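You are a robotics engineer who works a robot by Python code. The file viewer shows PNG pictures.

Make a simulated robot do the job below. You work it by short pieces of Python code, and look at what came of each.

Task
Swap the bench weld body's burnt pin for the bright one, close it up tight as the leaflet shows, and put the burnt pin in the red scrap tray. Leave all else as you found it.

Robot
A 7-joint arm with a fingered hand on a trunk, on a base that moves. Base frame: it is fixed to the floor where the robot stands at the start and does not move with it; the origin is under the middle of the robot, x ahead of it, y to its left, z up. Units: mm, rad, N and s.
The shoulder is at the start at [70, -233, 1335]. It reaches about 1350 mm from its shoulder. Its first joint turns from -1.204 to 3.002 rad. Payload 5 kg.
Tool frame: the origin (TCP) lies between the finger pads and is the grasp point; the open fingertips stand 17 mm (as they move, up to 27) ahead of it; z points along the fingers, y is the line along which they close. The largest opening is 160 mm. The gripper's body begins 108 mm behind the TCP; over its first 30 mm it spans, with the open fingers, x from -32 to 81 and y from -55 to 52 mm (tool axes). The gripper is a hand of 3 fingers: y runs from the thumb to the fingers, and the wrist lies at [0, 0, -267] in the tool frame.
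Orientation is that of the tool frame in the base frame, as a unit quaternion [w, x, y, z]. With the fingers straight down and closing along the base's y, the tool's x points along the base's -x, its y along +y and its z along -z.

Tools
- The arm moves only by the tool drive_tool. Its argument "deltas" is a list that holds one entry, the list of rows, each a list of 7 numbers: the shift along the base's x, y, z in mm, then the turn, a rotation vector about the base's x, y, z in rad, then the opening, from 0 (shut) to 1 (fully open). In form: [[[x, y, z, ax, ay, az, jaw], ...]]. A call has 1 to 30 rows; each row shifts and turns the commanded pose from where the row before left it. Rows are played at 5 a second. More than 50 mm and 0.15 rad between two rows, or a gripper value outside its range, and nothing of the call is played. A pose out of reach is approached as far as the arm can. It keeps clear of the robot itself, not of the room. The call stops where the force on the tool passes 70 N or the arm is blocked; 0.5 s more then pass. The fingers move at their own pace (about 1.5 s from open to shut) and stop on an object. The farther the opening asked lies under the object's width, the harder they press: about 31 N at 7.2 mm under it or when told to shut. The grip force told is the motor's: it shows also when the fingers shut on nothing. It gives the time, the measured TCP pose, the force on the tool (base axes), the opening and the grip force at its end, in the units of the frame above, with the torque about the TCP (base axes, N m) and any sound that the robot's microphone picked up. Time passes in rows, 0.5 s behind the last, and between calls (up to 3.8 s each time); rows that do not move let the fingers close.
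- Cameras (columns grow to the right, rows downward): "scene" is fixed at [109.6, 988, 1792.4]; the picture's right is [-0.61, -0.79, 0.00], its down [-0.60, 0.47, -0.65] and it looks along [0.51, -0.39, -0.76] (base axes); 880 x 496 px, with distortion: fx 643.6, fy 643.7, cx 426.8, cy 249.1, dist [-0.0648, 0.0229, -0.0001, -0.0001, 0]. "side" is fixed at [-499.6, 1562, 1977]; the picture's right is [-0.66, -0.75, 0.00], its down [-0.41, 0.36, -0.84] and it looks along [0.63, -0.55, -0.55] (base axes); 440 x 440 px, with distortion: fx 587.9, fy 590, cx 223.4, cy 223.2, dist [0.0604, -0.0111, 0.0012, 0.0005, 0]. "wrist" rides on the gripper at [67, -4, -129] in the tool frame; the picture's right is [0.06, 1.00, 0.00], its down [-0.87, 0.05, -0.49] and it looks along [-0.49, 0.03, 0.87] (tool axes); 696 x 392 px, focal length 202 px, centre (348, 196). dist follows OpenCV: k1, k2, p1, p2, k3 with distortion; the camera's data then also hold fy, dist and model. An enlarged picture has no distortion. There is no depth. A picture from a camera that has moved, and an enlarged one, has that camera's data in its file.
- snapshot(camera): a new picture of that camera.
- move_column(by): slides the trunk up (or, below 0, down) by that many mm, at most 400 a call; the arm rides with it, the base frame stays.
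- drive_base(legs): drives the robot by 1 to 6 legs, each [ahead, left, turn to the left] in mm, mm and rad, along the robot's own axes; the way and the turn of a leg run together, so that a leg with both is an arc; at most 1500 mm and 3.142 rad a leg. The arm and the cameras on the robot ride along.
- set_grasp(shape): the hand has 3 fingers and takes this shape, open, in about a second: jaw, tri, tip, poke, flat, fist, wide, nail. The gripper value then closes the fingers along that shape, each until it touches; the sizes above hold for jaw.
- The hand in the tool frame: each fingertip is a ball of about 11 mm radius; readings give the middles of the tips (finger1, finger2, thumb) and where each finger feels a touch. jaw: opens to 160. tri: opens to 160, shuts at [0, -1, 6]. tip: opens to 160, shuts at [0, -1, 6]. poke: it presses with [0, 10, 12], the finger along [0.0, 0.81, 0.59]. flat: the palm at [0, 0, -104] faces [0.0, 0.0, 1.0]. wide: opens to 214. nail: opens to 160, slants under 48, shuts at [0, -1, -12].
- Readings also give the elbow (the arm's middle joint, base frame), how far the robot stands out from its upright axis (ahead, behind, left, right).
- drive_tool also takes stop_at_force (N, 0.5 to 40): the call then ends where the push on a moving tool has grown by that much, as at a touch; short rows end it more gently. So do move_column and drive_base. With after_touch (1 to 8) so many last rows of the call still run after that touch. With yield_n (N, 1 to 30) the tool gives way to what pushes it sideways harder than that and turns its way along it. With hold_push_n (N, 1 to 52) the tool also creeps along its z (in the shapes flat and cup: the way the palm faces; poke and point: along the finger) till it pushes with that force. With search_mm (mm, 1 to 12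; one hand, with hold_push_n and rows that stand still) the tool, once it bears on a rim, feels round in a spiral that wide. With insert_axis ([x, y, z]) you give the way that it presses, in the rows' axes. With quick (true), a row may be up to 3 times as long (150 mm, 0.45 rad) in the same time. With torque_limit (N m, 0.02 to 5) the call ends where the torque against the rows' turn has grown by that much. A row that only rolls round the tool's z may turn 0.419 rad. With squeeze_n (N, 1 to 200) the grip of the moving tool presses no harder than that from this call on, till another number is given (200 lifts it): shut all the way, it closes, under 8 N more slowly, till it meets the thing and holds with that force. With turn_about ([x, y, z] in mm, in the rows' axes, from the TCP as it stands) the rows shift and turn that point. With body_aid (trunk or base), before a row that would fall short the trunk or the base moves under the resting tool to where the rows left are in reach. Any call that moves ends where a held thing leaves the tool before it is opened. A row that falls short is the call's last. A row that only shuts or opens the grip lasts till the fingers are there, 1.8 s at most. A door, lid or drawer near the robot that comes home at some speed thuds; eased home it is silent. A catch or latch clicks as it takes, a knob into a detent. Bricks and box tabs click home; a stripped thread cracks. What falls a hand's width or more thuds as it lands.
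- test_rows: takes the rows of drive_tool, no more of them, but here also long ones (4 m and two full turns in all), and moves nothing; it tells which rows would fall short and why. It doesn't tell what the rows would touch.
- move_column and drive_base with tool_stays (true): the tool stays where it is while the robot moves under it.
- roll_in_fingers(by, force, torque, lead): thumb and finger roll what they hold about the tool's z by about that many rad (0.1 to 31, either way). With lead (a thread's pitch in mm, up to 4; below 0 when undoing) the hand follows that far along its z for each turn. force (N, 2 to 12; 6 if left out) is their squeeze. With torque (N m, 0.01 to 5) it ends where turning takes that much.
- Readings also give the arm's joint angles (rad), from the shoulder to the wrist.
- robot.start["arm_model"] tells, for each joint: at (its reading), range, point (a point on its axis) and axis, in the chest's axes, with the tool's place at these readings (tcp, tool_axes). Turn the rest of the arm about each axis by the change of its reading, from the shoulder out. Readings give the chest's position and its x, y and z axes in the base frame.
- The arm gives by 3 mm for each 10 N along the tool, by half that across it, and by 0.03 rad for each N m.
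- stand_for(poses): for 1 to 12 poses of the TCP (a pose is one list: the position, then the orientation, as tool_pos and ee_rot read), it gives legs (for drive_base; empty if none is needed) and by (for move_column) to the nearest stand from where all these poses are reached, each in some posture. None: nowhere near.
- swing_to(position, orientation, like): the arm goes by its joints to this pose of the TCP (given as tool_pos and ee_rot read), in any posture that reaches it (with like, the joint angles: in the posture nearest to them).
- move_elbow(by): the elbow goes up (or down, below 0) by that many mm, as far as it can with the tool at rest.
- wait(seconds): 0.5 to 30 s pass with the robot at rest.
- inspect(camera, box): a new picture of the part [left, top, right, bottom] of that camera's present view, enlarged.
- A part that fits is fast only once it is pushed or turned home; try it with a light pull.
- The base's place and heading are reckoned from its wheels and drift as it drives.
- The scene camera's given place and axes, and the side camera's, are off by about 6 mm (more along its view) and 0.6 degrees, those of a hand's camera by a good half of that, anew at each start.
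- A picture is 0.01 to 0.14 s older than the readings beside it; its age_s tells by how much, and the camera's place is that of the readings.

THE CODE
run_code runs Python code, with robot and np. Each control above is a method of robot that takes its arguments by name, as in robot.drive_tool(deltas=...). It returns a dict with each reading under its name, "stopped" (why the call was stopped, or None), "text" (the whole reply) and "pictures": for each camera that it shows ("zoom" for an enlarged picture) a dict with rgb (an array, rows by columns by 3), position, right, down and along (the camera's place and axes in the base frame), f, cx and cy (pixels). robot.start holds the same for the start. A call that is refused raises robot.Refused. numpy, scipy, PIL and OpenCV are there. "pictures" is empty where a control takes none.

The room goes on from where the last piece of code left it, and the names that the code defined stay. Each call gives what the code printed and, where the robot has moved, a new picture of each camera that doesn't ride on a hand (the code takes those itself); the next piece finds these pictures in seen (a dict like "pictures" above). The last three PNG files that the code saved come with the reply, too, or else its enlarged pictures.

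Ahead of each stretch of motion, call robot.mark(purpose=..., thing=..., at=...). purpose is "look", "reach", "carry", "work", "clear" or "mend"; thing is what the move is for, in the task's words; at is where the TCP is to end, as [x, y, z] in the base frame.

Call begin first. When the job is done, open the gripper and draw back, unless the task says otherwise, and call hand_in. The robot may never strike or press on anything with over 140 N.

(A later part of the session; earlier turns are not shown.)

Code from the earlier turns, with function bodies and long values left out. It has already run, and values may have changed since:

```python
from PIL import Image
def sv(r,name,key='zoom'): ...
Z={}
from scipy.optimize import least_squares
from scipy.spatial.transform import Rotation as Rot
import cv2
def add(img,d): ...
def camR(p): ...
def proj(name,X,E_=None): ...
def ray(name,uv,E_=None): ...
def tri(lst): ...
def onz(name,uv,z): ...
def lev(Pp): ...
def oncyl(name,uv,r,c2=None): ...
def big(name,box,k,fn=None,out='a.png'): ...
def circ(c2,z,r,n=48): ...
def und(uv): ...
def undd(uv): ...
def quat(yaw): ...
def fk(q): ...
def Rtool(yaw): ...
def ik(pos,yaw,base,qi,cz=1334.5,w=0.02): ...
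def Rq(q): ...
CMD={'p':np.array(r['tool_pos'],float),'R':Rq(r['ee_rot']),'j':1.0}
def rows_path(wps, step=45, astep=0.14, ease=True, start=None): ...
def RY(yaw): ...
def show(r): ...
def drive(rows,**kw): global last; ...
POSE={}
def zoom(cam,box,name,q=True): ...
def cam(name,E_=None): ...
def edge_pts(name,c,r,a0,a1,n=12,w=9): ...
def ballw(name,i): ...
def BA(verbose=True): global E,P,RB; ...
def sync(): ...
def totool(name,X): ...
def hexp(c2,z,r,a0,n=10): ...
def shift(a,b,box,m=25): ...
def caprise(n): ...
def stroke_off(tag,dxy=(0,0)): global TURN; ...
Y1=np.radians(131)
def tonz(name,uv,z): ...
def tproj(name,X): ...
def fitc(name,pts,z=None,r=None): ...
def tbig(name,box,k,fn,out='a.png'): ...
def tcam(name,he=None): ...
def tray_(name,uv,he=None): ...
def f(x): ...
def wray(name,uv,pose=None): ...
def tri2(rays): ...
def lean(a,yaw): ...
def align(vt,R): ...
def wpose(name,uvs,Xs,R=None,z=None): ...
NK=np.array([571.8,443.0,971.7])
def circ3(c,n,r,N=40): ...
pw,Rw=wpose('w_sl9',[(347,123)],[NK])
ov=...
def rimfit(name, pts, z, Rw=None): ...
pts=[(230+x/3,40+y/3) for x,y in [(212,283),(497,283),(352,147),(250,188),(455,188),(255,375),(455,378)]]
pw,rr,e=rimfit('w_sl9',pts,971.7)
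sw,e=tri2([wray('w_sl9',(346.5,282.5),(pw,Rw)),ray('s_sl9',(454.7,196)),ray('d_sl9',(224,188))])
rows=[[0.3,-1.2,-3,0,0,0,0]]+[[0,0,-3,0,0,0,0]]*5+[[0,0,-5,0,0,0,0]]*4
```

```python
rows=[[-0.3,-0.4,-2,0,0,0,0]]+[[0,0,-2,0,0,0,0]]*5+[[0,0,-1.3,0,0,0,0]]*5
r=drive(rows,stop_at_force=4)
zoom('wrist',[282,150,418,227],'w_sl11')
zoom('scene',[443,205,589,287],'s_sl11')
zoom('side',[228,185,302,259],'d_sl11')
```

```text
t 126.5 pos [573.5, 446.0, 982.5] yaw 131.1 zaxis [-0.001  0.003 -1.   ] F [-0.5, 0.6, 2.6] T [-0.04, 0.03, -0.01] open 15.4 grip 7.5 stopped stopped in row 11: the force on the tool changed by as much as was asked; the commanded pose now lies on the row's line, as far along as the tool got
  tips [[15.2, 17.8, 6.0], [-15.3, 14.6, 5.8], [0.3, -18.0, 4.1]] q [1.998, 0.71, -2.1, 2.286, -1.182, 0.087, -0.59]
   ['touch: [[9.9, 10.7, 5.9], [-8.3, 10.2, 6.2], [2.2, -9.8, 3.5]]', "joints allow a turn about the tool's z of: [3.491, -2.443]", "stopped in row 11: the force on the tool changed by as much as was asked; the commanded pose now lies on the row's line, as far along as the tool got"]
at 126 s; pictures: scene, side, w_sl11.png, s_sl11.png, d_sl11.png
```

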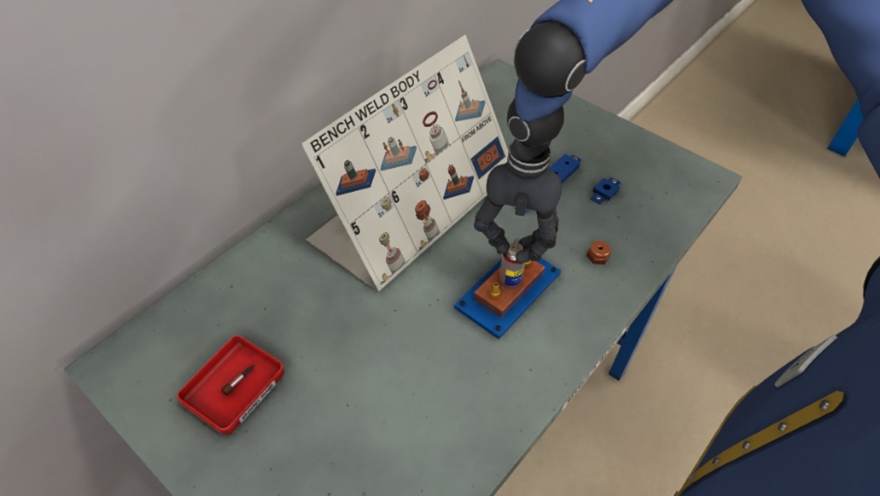

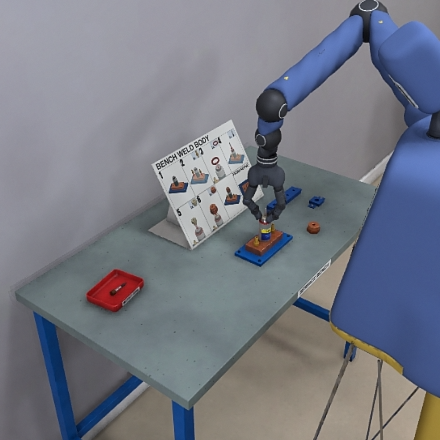

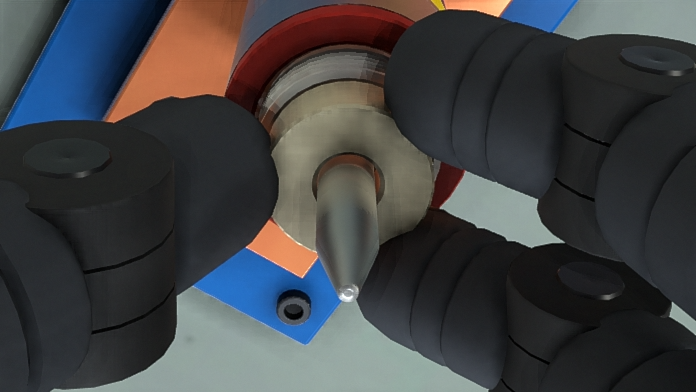

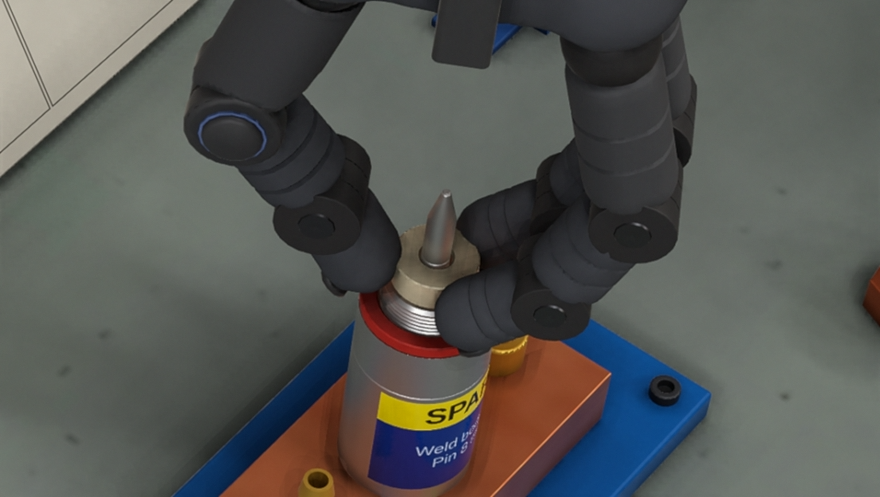

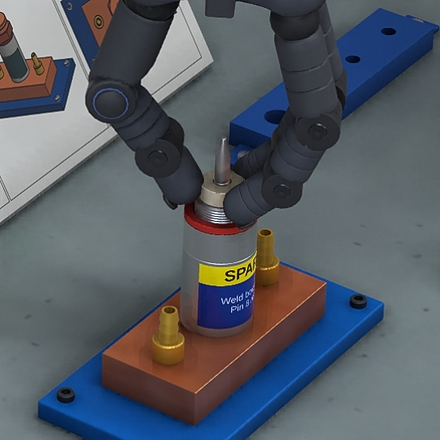

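```python
sync(); CMD['R']=RY(Y1)
robot.mark(purpose='clear',thing='ceramic sleeve',at=[573,446,1036])
r=drive([[0,0,0,0,0,0,0.24],[0,0,0,0,0,0,0.24],[0,0,12,0,0,0,0.25],[0,0,20,0,0,0,0.26],[0,0,22,0,0,0,0.28]],squeeze_n=18)
zoom('scene',[443,205,589,287],'s_sl12')
print(shift('s_sl0','s_sl12',(392,272,482,315)))
YC2=np.radians(194.5)
tgt=np.array([529.7,254.8,885.5]); 
robot.mark(purpose='reach',thing='copper cap',at=[float(x) for x in tgt.round()])
rows=rows_path([((565,405,1042),RY(np.radians(142)),0.3),((540,305,990),RY(np.radians(174)),0.34),(tgt+[1,4,45],RY(YC2),0.34,38),(tgt+[0,0,13],RY(YC2),0.33,17),(tgt,RY(YC2),0.32,13)])
r=drive(rows)
zoom('wrist',[282,140,418,217],'w_cp0')
```

```text
t 128.8 pos [574.3, 445.7, 1035.7] yaw 131.2 zaxis [-0.     0.004 -1.   ] F [-0.3, 0.4, -0.2] T [-0.01, 0.02, 0.03] open 44.6 grip 0.1 stopped None
  tips [[15.7, 31.7, 6.3], [-14.7, 33.1, 5.6], [0.0, -33.9, 5.0]] q [2.066, 0.728, -2.049, 2.299, -1.227, 0.18, -0.581]
   ["joints allow a turn about the tool's z of: [3.491, -2.443]"]
(array([-0.25,  0.  ]), 0.9161580204963684)
t 131.6 pos [530.0, 254.3, 885.3] yaw -165.3 zaxis [-0.008  0.003 -1.   ] F [0.4, -0.9, 0.2] T [-0.06, 0.01, -0.01] open 50.6 grip 0.0 stopped None
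  tips [[15.1, 35.8, 6.1], [-14.1, 35.1, 6.6], [-0.1, -37.0, 4.6]] q [1.916, 1.124, -2.246, 2.358, -1.211, -0.143, -2.049]
   ["joints allow a turn about the tool's z of: [5.061, -0.873]"]
at 132 s; pictures: scene, side, s_sl12.png, w_cp0.png
```

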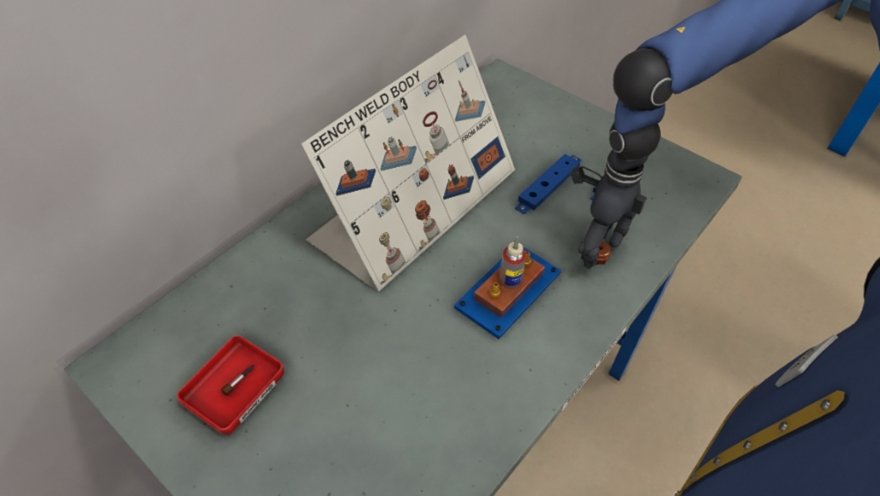

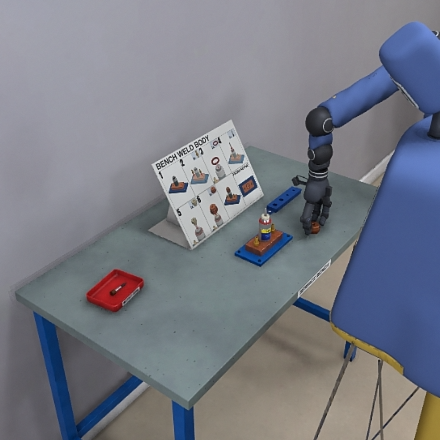

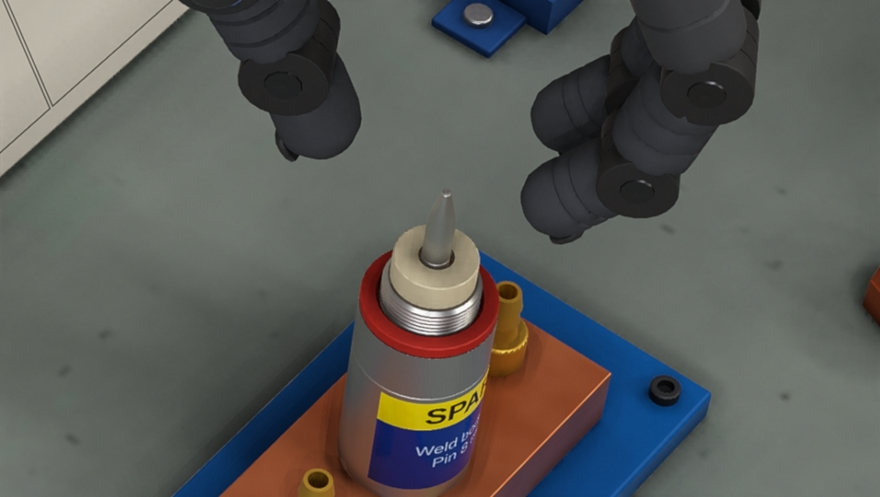

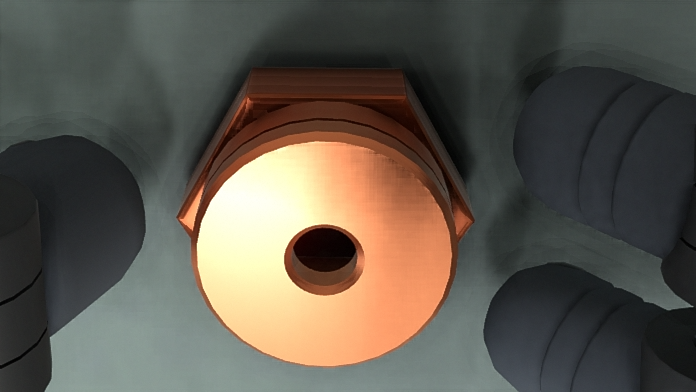

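```python
r=drive([[0,0,0,0,0,0,0.24]]+[[0,0,0,0,0,0,0]]*4,squeeze_n=18)
zoom('wrist',[282,140,418,217],'w_cp1')
if r['grasp_force']>10 and '-,' not in r['text'] and 20<r['opening']<34:
    Y2=np.radians(262); tgt=np.array([571.2,443.5,1041.])
    robot.mark(purpose='carry',thing='copper cap onto the weld body',at=[571.2,443.5,995.5])
    p=CMD['p'].copy()
    rows=rows_path([(p+[0,0,8],RY(YC2),0,8),(p+[1,3,42],RY(np.radians(200)),0,35),((542,305,1005),RY(np.radians(224)),0,40),((565,410,1060),RY(np.radians(250)),0,40),(tgt+[0,-4,13],RY(np.radians(260)),0,20),(tgt,RY(Y2),0,14)])
    print(len(rows),robot.test_rows(deltas=[rows])['text'])
    r=drive(rows)
    zoom('wrist',[282,115,418,192],'w_cp2')
    zoom('scene',[443,195,589,277],'s_cp2')
    zoom('side',[228,170,302,244],'d_cp2')
```

```text
t 133.7 pos [530.0, 254.1, 885.2] yaw -165.3 zaxis [-0.007  0.005 -1.   ] F [0.0, 0.6, 0.5] T [-0.01, -0.01, -0.04] open 30.0 grip 12.6 stopped None
  tips [[15.2, 20.4, 5.3], [-15.6, 22.9, 5.7], [0.1, -26.4, 4.4]] q [1.916, 1.126, -2.246, 2.36, -1.21, -0.143, -2.049]
   ['mean force: [0.21, -0.13, 0.04]', 'touch: [[9.0, 13.8, 6.5], [-9.9, 16.8, 6.0], [-1.0, -18.3, 4.4]]', "joints allow a turn about the tool's z of: [5.061, -0.873]"]
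12 every row is in reach
fingertips at the last pose, as now bent (base frame): [[593.0, 455.0, 1036.0], [592.0, 425.0, 1035.0], [545.0, 447.0, 1037.0]]
t 136.6 pos [571.6, 444.2, 1040.6] yaw -97.7 zaxis [-0.003 -0.005 -1.   ] F [0.4, 0.1, -1.0] T [0.0, -0.02, -0.02] open 28.2 grip 17.2 stopped None
  tips [[14.8, 19.4, 6.1], [-15.6, 22.9, 5.7], [0.1, -26.4, 4.4]] q [2.061, 0.731, -2.025, 2.302, -1.253, 0.192, -2.866]
   ['touch: [[8.9, 14.3, 5.6], [-10.0, 17.2, 5.7], [-1.2, -18.6, 3.6]]', "joints allow a turn about the tool's z of: [5.76, 0.0]"]
at 137 s; pictures: scene, side, w_cp2.png, s_cp2.png, d_cp2.png
```

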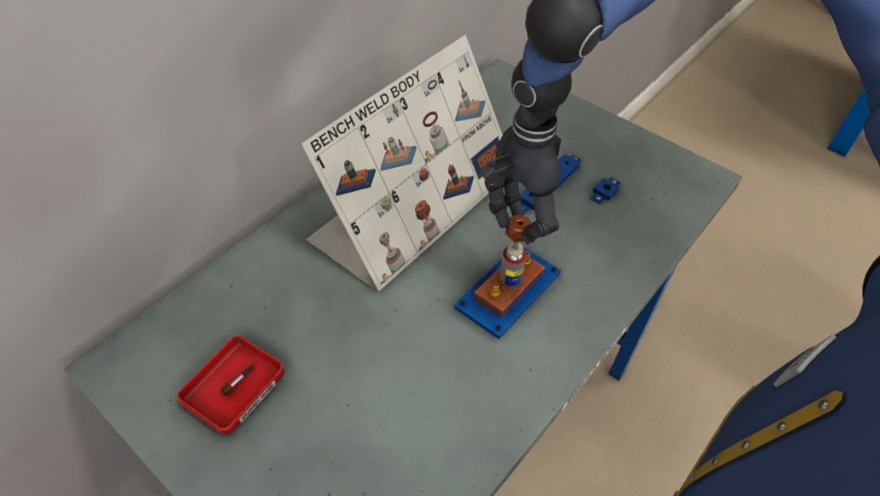

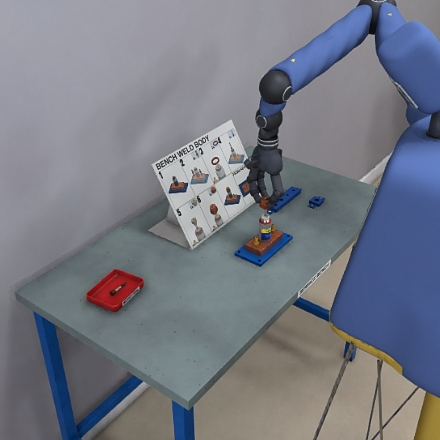

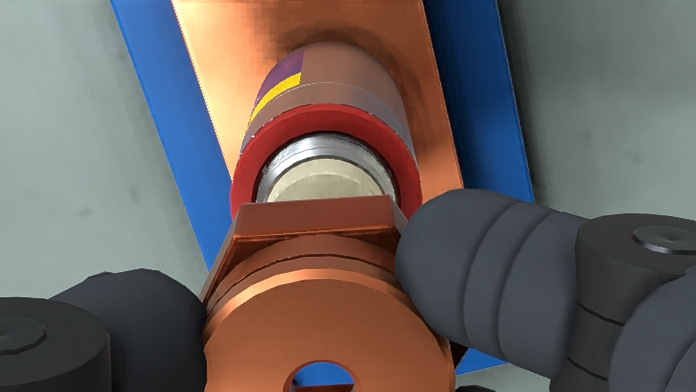

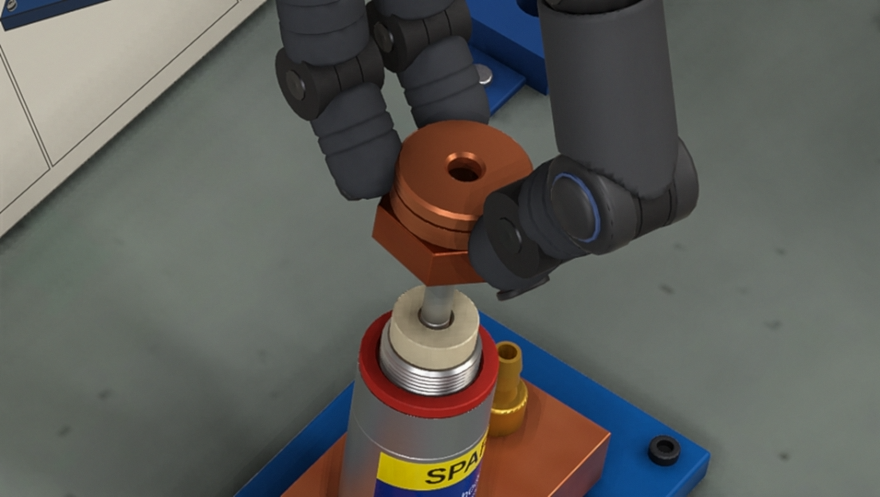

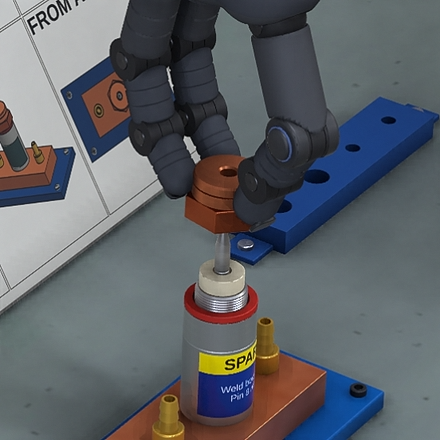

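```python
zoom('wrist',[282,140,418,217],'w_cp2b')
a=np.vstack([np.asarray(Z['w_cp1']['rgb']),np.asarray(Z['w_cp2b']['rgb'])]).astype('uint8'); Image.fromarray(cv2.resize(a,None,fx=1.5,fy=1.5,interpolation=cv2.INTER_CUBIC)).save('a.png')
big('s_cp2',[360,105,550,300],5,None,'b.png');big('d_cp2',[175,140,275,245],9,None,'c.png');
```

```text
at 137 s; pictures: a.png, b.png, c.png
```

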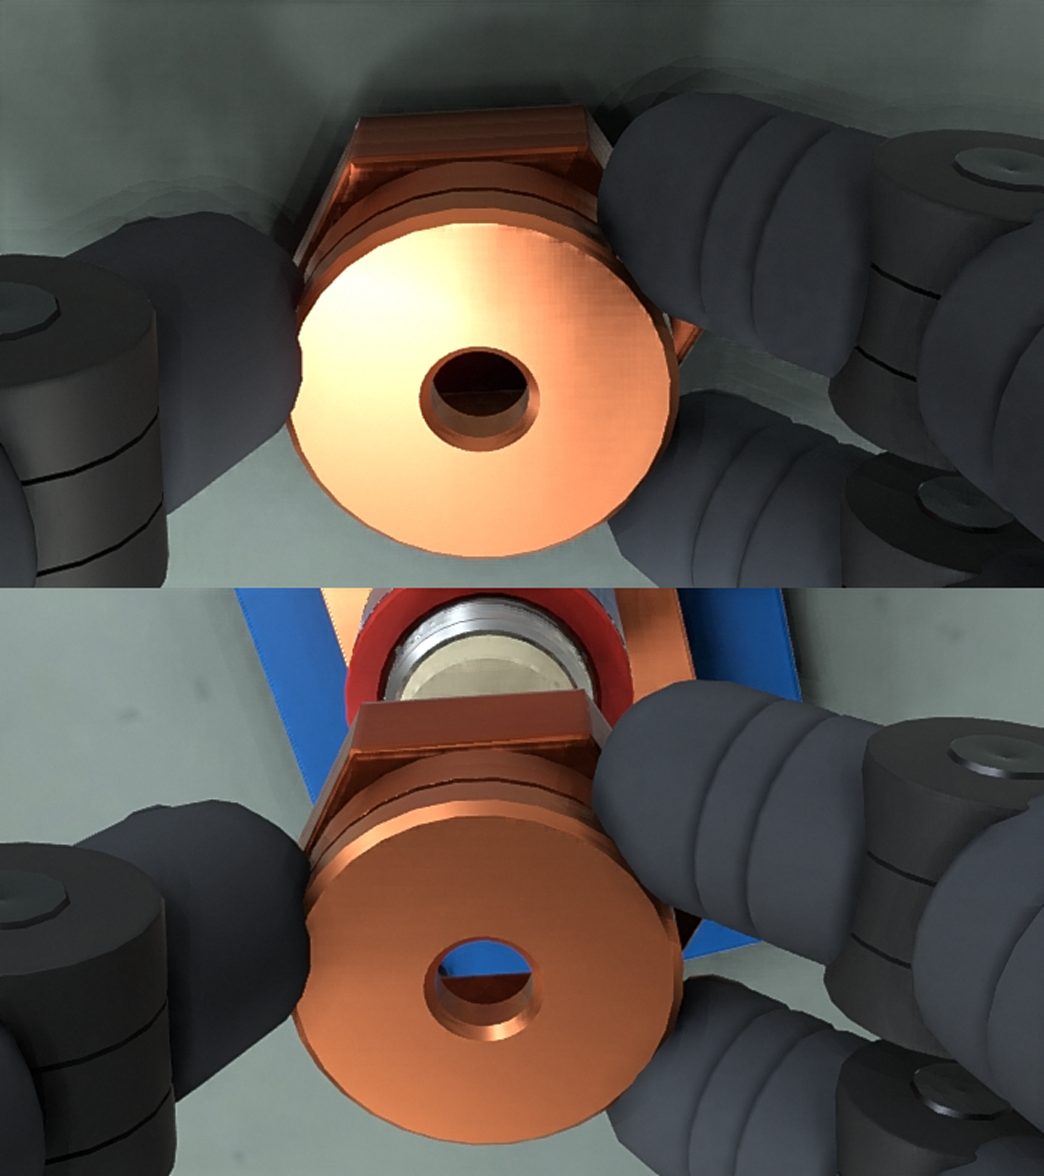

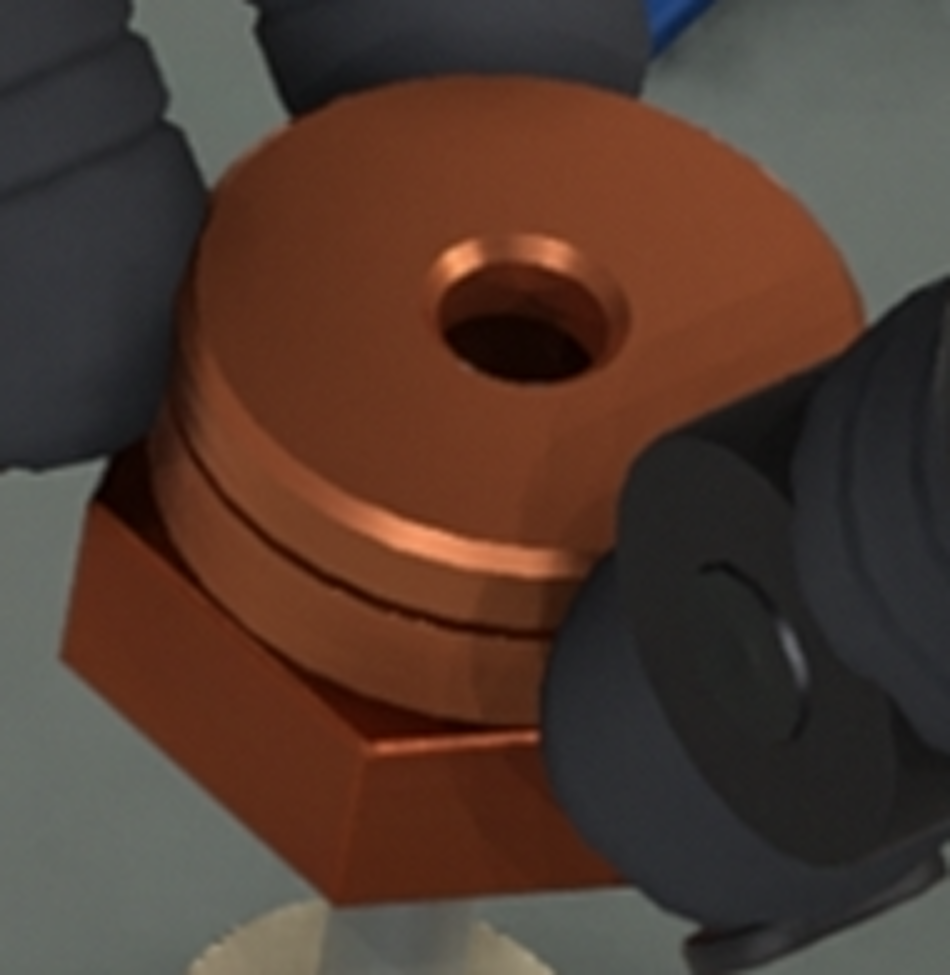

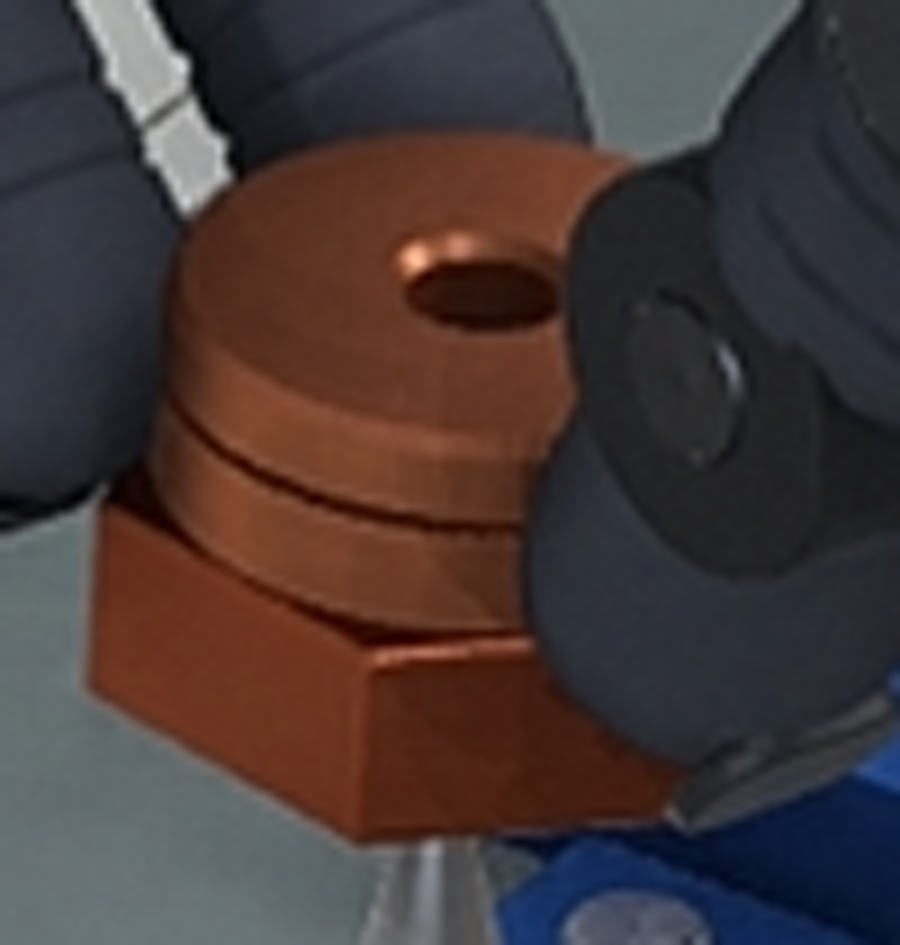

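```python
def cappts(x,az):
    # x: top centre(3), tilt(2), spin
    R=Rot.from_rotvec([x[3],x[4],0])*Rot.from_euler('z',x[5]); o={}
    o['h']=x[:3]
    for a in az:
        for k,dz in (('t',12.8),('b',25.9)):
            o[k+str(a)]=x[:3]+R.apply([21.8*np.cos(np.radians(a)),21.8*np.sin(np.radians(a)),-dz])
    return o,R
def capfit(wn,wobs,fobs,x0,az,ring=None):
    Rw=POSE[wn][1];p0=POSE[wn][0]
    def f(x):
        o,R=cappts(x[:6],az); r=[]
        for k,uv in wobs.items(): r.append((tproj(wn,Rw.inv().apply(o[k]-x[6:9]))-uv)/1.2)
        for n,dd in fobs.items():
            for k,uv in dd.items(): r.append((proj(n,o[k])-uv)/0.6)
        r.append((x[6:9]-p0)/1.0)
        if ring:
            for n,uv,z,rad in ring:
                c,d=wray(n,uv,(x[6:9],Rw)); X=c+d*(z-c[2])/d[2]; r.append([(np.hypot(*(X[:2]-NK[:2]))-rad)/0.25])
        return np.concatenate(r)
    s=least_squares(f,np.concatenate([x0,p0])); o,R=cappts(s.x[:6],az); n=R.apply([0,0,1])
    print('top',s.x[:3].round(2),'axis',n.round(4),'spin',np.degrees(s.x[5]).round(1),'bottom',(s.x[:3]-25.9*n).round(2),'hand',s.x[6:9].round(2),'rms',np.sqrt(np.mean(s.fun**2)).round(2))
    print(' in tool: top',Rw.inv().apply(s.x[:3]-s.x[6:9]).round(2),'axis',Rw.inv().apply(n).round(4))
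    return s.x,n
# check on the level cap on the bench, and on the threaded cap (wrist only)
capfit('w_cp0',{'h':(324.5,260),'b45':(249.5,68),'b-15':(402,69.5),'t45':(245,97),'t-15':(407,98.5)},{},[530,255,885,0,0,0],[45,-15])
capfit('w_cap15',{'h':(327,251),'b112':(252,62),'b52':(403,63),'t112':(247,90),'t52':(408,92)},{'s_cap15':{'h':(443,225)}},[571,443,994,0,0,0],[112,52])
ring=[('w_cp2',uv,971.7,12) for uv in [(325,159),(285,172),(366,174),(268,196),(382,195)]]
xc,nc=capfit('w_cp2b',{'h':(322.7,267.3),'b112':(240.7,76.7),'b52':(389.3,67.3),'t112':(234,110.7),'t52':(392.7,98.7)},
 {'s_cp2':{'h':(466,166.6),'t112':(379,205),'b112':(372.2,236.4),'t172':(433.6,254),'b172':(427,286.4)},
  'd_cp2':{'h':(228.1,171),'t112':(186.4,195.6),'b112':(184.6,216.4),'t172':(215.9,213.1),'b172':(214.7,233.7)}},[571,443,1040,0,0,0],[52,112,172],ring)
```

```text
top [530.56 254.28 890.56] axis [ 0.0368 -0.0037  0.9993] spin 2.4 bottom [529.6  254.37 864.68] hand [530.  254.3 885.3] rms 1.1
 in tool: top [ 0.49  0.14 -5.27] axis [ 0.0272  0.0079 -0.9996]
top [570.18 444.6  996.56] axis [0.0116 0.0173 0.9998] spin 2.9 bottom [569.88 444.15 970.67] hand [569.74 444.13 993.83] rms 1.17
 in tool: top [ 0.53  0.38 -2.73] axis [ 0.02    0.0076 -0.9998]
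top [ 574.42  444.31 1041.62] axis [-0.1522 -0.6289  0.7625] spin -6.4 bottom [ 578.37  460.6  1021.87] hand [ 578.53  450.14 1049.59] rms 17.27
 in tool: top [-6.28 -3.27  8.01] axis [-0.6481 -0.0684 -0.7585]
at 137 s; pictures: none, as the robot has not moved
```

```python
xc,nc=capfit('w_cp2b',{'h':(322.7,267.3),'b112':(240.7,76.7),'b52':(389.3,67.3),'t112':(234,110.7),'t52':(392.7,98.7)},
 {'s_cp2':{'h':(466,166.6),'t52':(379,205),'b52':(372.2,236.4),'t112':(433.6,254),'b112':(427,286.4)},
  'd_cp2':{'h':(228.1,171),'t52':(186.4,195.6),'b52':(184.6,216.4),'t112':(215.9,213.1),'b112':(214.7,233.7)}},[571,443,1040,0,0,0],[52,112],ring)
big('s_cap15',[340,160,530,355],5,None,'b.png');big('d_cap15',[170,125,270,230],9,None,'c.png');big('w_cap15',[190,40,470,370],3,None,'a.png');
```

```text
top [ 572.02  441.48 1041.11] axis [-0.0137 -0.0323  0.9994] spin 8.0 bottom [ 572.37  442.32 1015.22] hand [ 572.54  443.91 1039.68] rms 0.88
 in tool: top [-2.48 -0.2  -1.41] axis [-0.0397 -0.0117 -0.9991]
at 137 s; pictures: b.png, c.png, a.png
```

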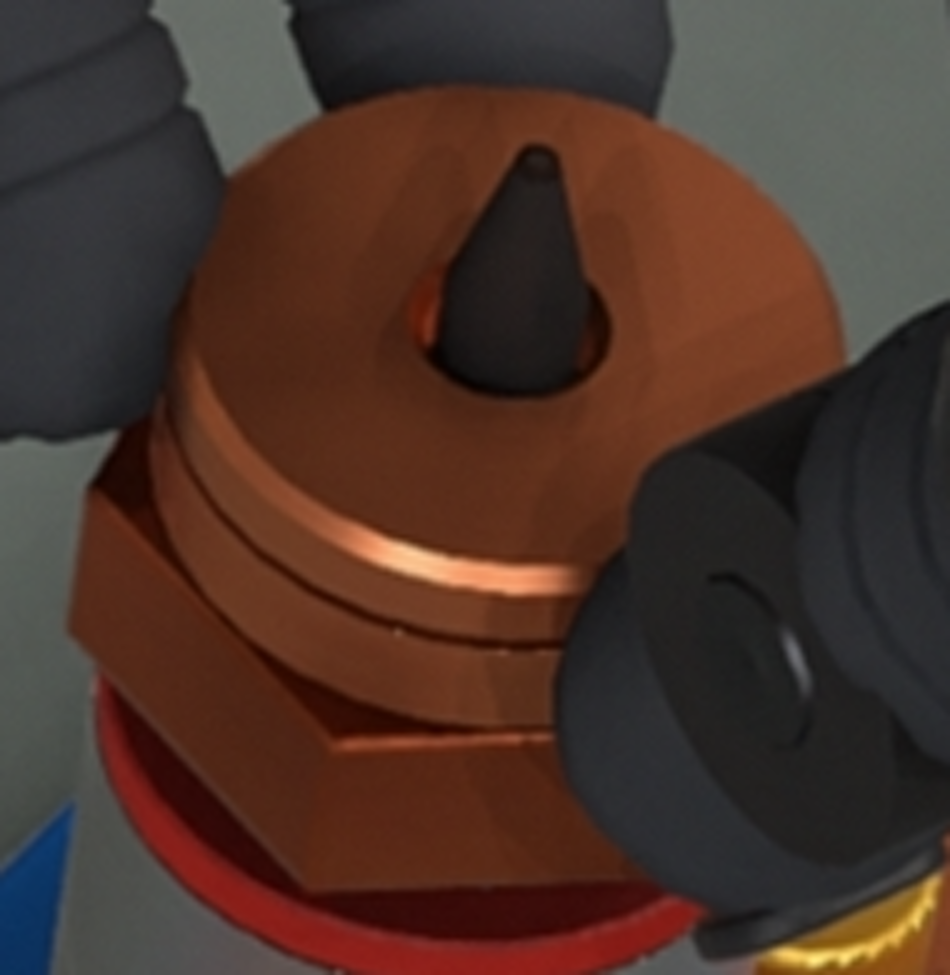

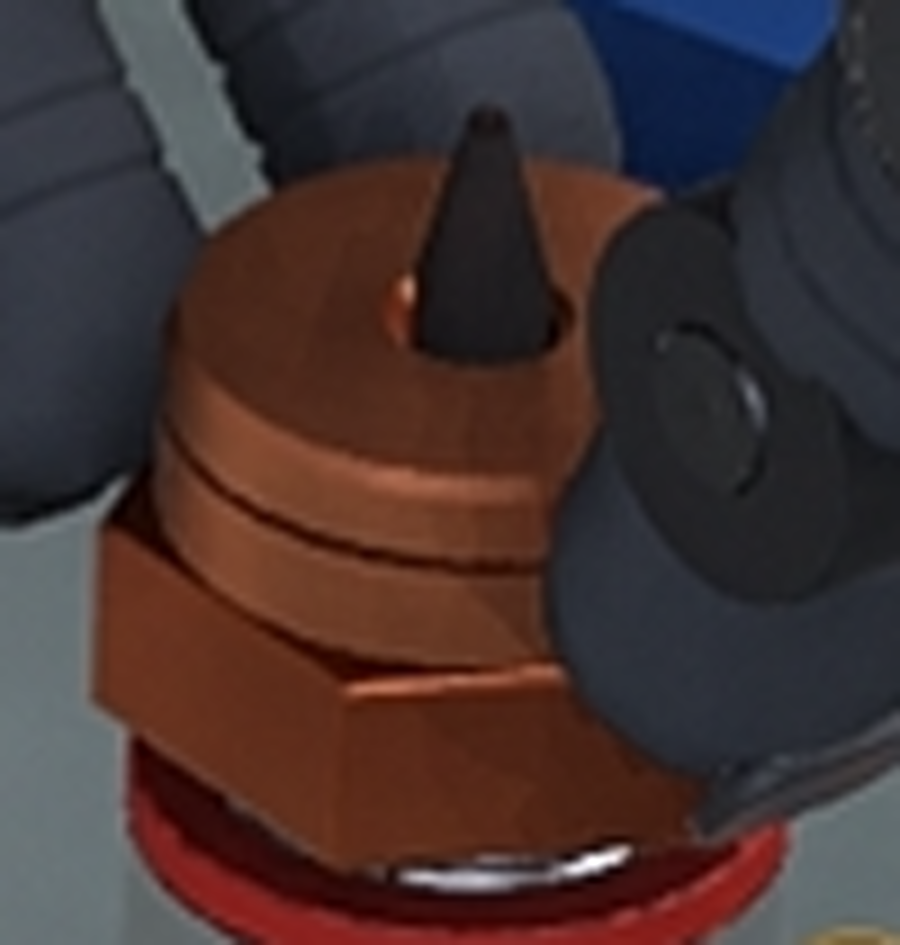

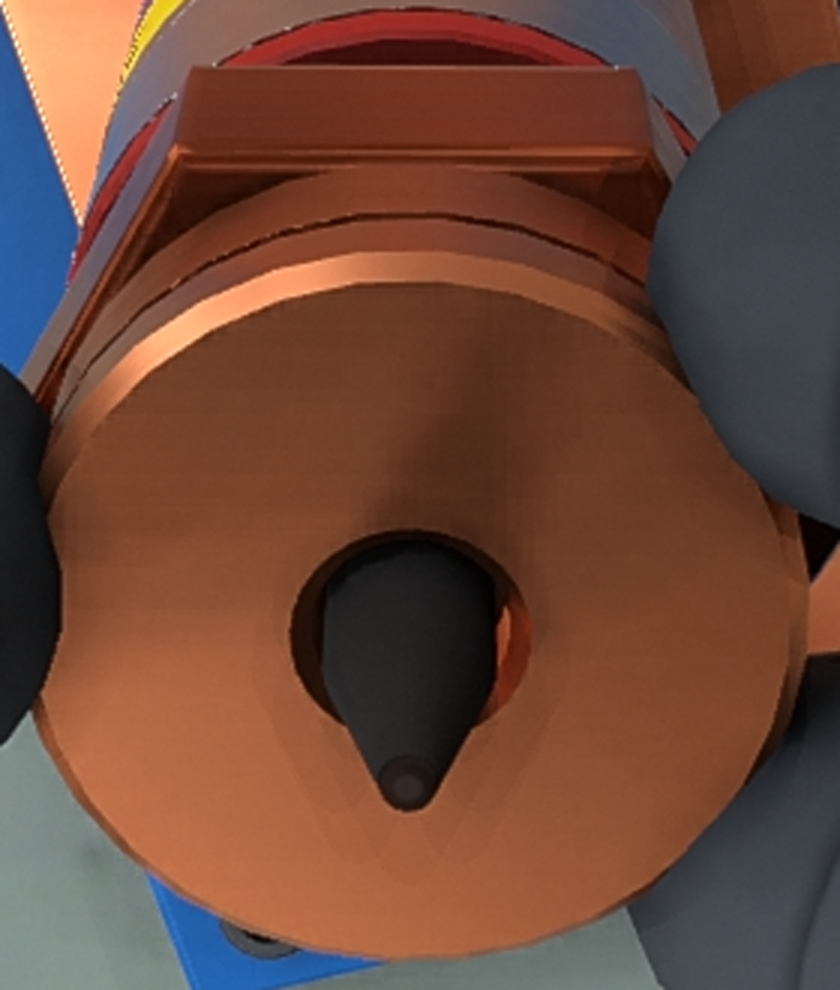

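```python
S=lambda x,y:(340+x/5,160+y/5); Dd_=lambda x,y:(170+x/9,125+y/9); W=lambda x,y:(190+x/3,40+y/3)
xr,nr=capfit('w_cap15',{'h':W(412,636),'b112':W(192,66),'b52':W(636,68),'t112':W(178,153),'t52':W(650,160)},
 {'s_cap15':{'h':S(512,322),'t52':S(88,487),'b52':S(67,632),'t112':S(333,742),'b112':S(305,890)},
  'd_cap15':{'h':Dd_(480,313),'t52':Dd_(103,525),'b52':Dd_(92,698),'t112':Dd_(346,688),'b112':Dd_(340,868)}},[571,443,994,0,0,0],[52,112])
```

```text
top [571.85 443.02 994.17] axis [-0.0081 -0.0044  1.    ] spin 3.4 bottom [572.06 443.13 968.27] hand [571.58 443.73 993.79] rms 0.86
 in tool: top [-0.66  0.37 -0.38] axis [-0.0042 -0.0089 -1.    ]
at 137 s; pictures: none, as the robot has not moved
```

```python
n_true=nc-np.array([nr[0],nr[1],0]); n_true/=np.linalg.norm(n_true)
top=xc[:3]-(xr[:3]-np.array([571.8,443.0,993.72])); hand=xc[6:9]
a=np.cross(n_true,[0,0,1]); dR=Rot.from_rotvec(a)
newp=np.array([571.8,443.0,top[2]-20])+dR.apply(hand-top); d=newp-hand; print(a,d,top)
rows=[list(d/3)+list(a/3)+[0]]*3+[[0,0,-5,0,0,0,0]]*2
r=drive(rows,stop_at_force=4)
zoom('wrist',[282,140,418,217],'w_cp3')
zoom('scene',[443,205,589,287],'s_cp3')
zoom('side',[228,185,302,259],'d_cp3')
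big('s_cp3',[350,120,540,315],5,None,'b.png');big('d_cp3',[170,100,270,205],9,None,'c.png');big('w_cp3',[190,40,470,370],3,None,'a.png');
```

```text
[-0.02788843  0.00562564  0.        ] [ -0.16670877   1.50825883 -20.07100334] [ 571.96101127  441.46349651 1040.65400107]
t 138.2 pos [572.2, 445.0, 1010.5] yaw -97.7 zaxis [-0.006 -0.027 -1.   ] F [-0.6, 0.5, -2.2] T [-0.05, 0.01, 0.02] open 27.8 grip 17.9 stopped None
  tips [[15.0, 18.8, 6.1], [-15.6, 22.9, 5.7], [0.1, -26.4, 4.4]] q [2.018, 0.703, -2.053, 2.292, -1.244, 0.143, -2.859]
   ['touch: [[9.1, 13.9, 6.1], [-10.7, 16.9, 5.8], [-1.2, -17.6, 3.9]]', "joints allow a turn about the tool's z of: [5.76, -0.175]"]
at 138 s; pictures: scene, side, b.png, c.png, a.png
```

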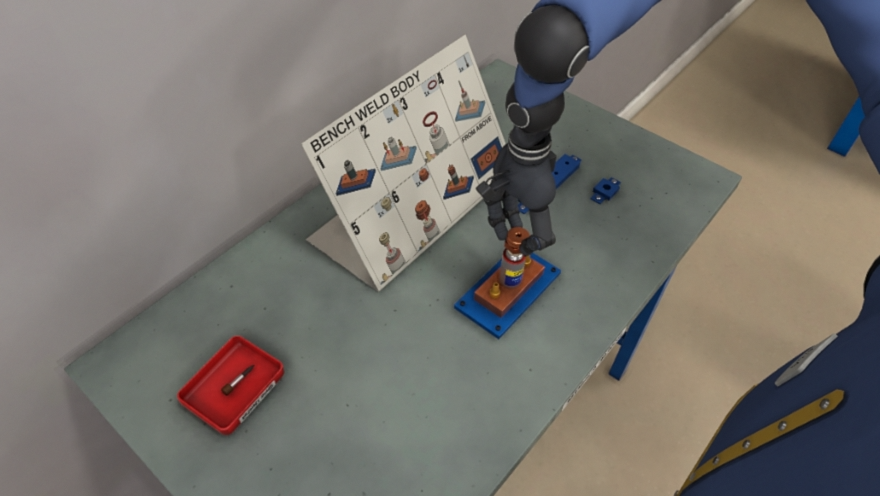

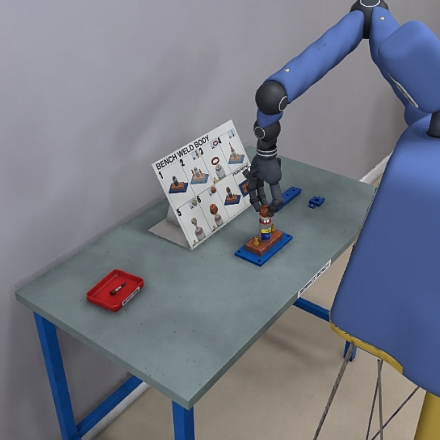

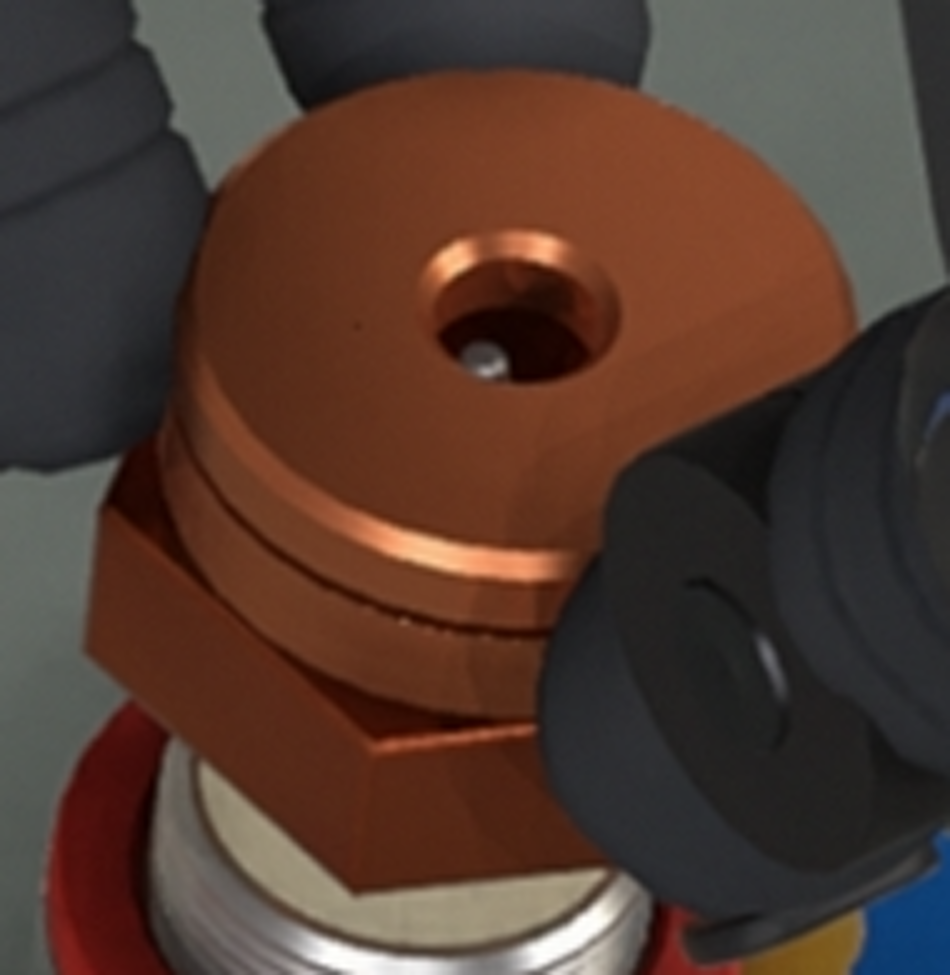

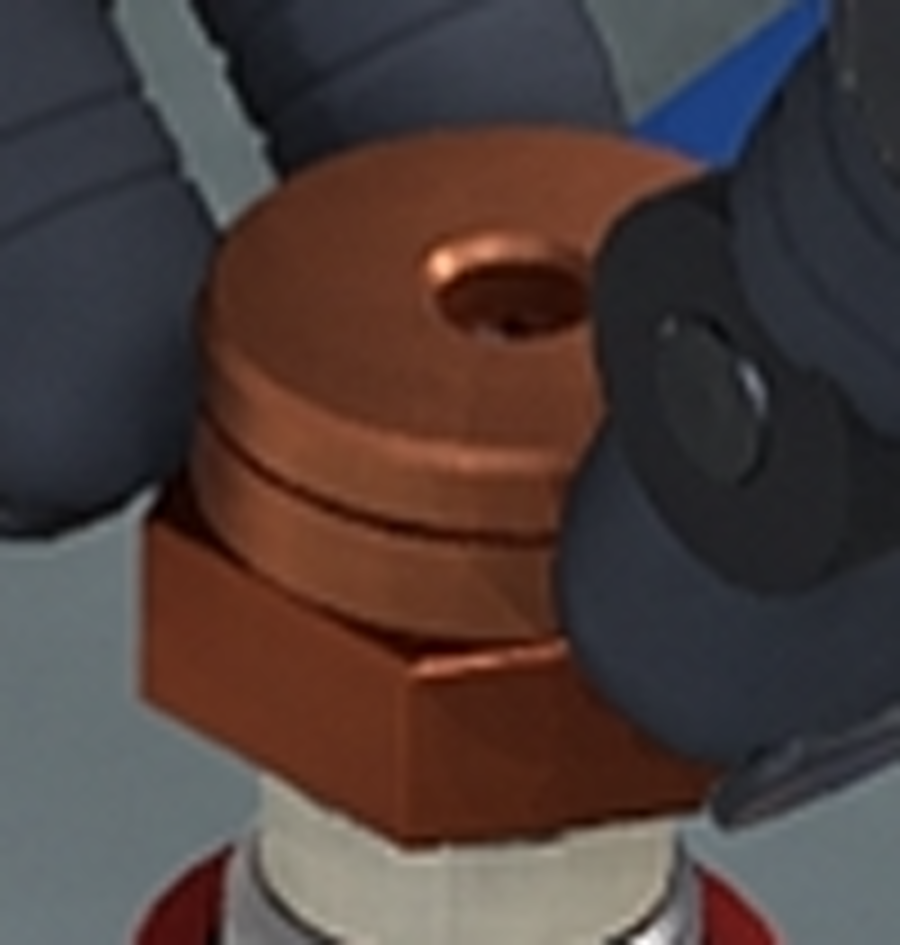

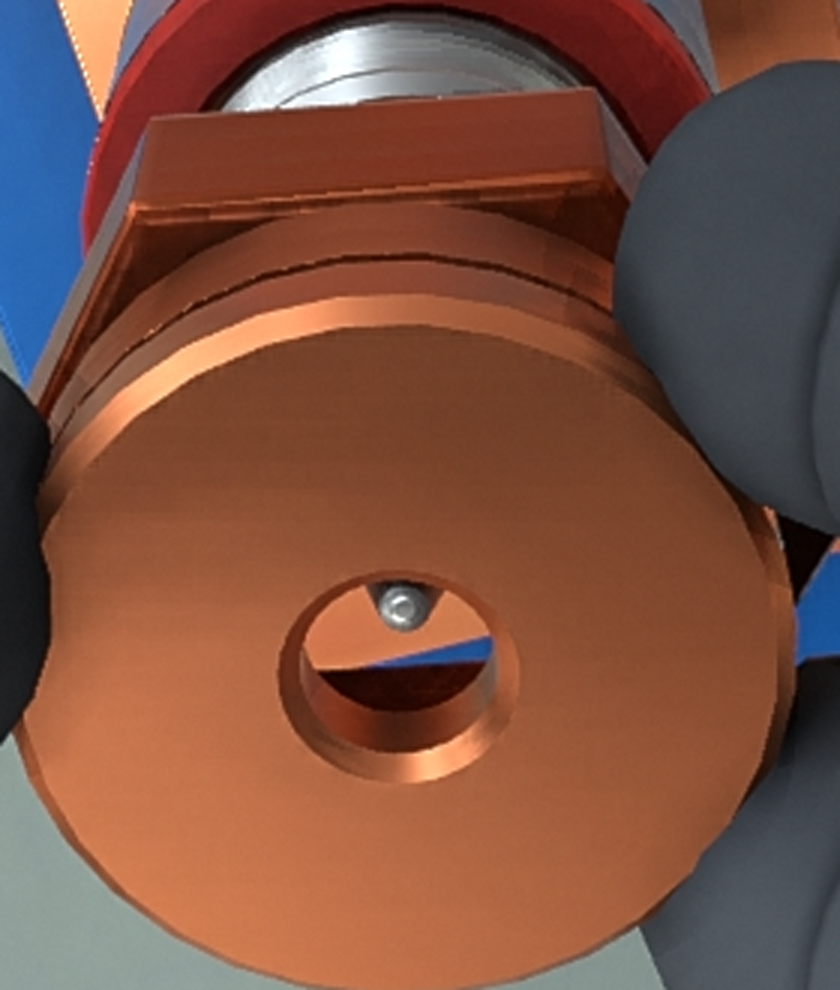

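```python
S=lambda x,y:(350+x/5,120+y/5); Dd_=lambda x,y:(170+x/9,100+y/9)
xc,nc=capfit('w_cp3',{'h':W(399,676),'b112':W(150,117),'b52':W(594,87),'t112':W(131,211),'t52':W(607,176)},
 {'s_cp3':{'h':S(521,308),'t52':S(102,508),'b52':S(85,652),'t112':S(372,744),'b112':S(355,895)},
  'd_cp3':{'h':Dd_(510,287),'t52':Dd_(143,522),'b52':Dd_(138,698),'t112':Dd_(412,669),'b112':Dd_(403,850)}},[571,443,1010,0,0,0],[52,112])
n_true=nc-np.array([nr[0],nr[1],0]); top=xc[:3]-(xr[:3]-np.array([571.8,443.0,993.72]))
print(n_true,top,top-25.9*n_true)
```

```text
top [ 571.75  441.44 1010.98] axis [0.0027 0.0216 0.9998] spin 8.0 bottom [571.68 440.88 985.08] hand [ 572.14  443.45 1009.34] rms 0.94
 in tool: top [-2.08 -0.11 -1.58] axis [-0.0053 -0.0026 -1.    ]
[0.01082395 0.02607403 0.99976225] [ 571.69832948  441.41720562 1010.52477742] [571.41798911 440.74188814 984.63093506]
at 138 s; pictures: none, as the robot has not moved
```

```python
a=np.cross(n_true,[0,0,1])*0.95; dR=Rot.from_rotvec(a); hand=xc[6:9]
newp=np.array([571.8,443.0,top[2]-3.5])+dR.apply(hand-top); d=newp-hand; print(a,d)
r=drive([list(d/2)+list(a/2)+[0]]*2)
zoom('wrist',[282,140,418,217],'w_cp4')
zoom('scene',[443,205,589,287],'s_cp4')
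zoom('side',[228,185,302,259],'d_cp4')
big('s_cp4',[350,130,540,325],5,None,'b.png');big('d_cp4',[170,105,270,210],9,None,'c.png');big('w_cp4',[190,40,470,370],3,None,'a.png');
```

```text
[ 0.02477033 -0.01028275  0.        ] [ 0.11352309  1.61134627 -3.44484844]
t 138.8 pos [570.5, 446.0, 1007.5] yaw -97.7 zaxis [-0.    -0.003 -1.   ] F [-0.1, -0.6, -1.5] T [0.03, 0.0, 0.03] open 27.8 grip 18.1 stopped None
  tips [[15.0, 18.8, 6.1], [-15.6, 22.9, 5.7], [0.1, -26.4, 4.4]] q [2.011, 0.721, -2.051, 2.297, -1.23, 0.124, -2.864]
   ['touch: [[8.9, 14.4, 6.3], [-11.5, 16.4, 5.7], [-1.3, -18.1, 3.8]]', "joints allow a turn about the tool's z of: [5.76, -0.175]"]
at 139 s; pictures: scene, side, b.png, c.png, a.png
```

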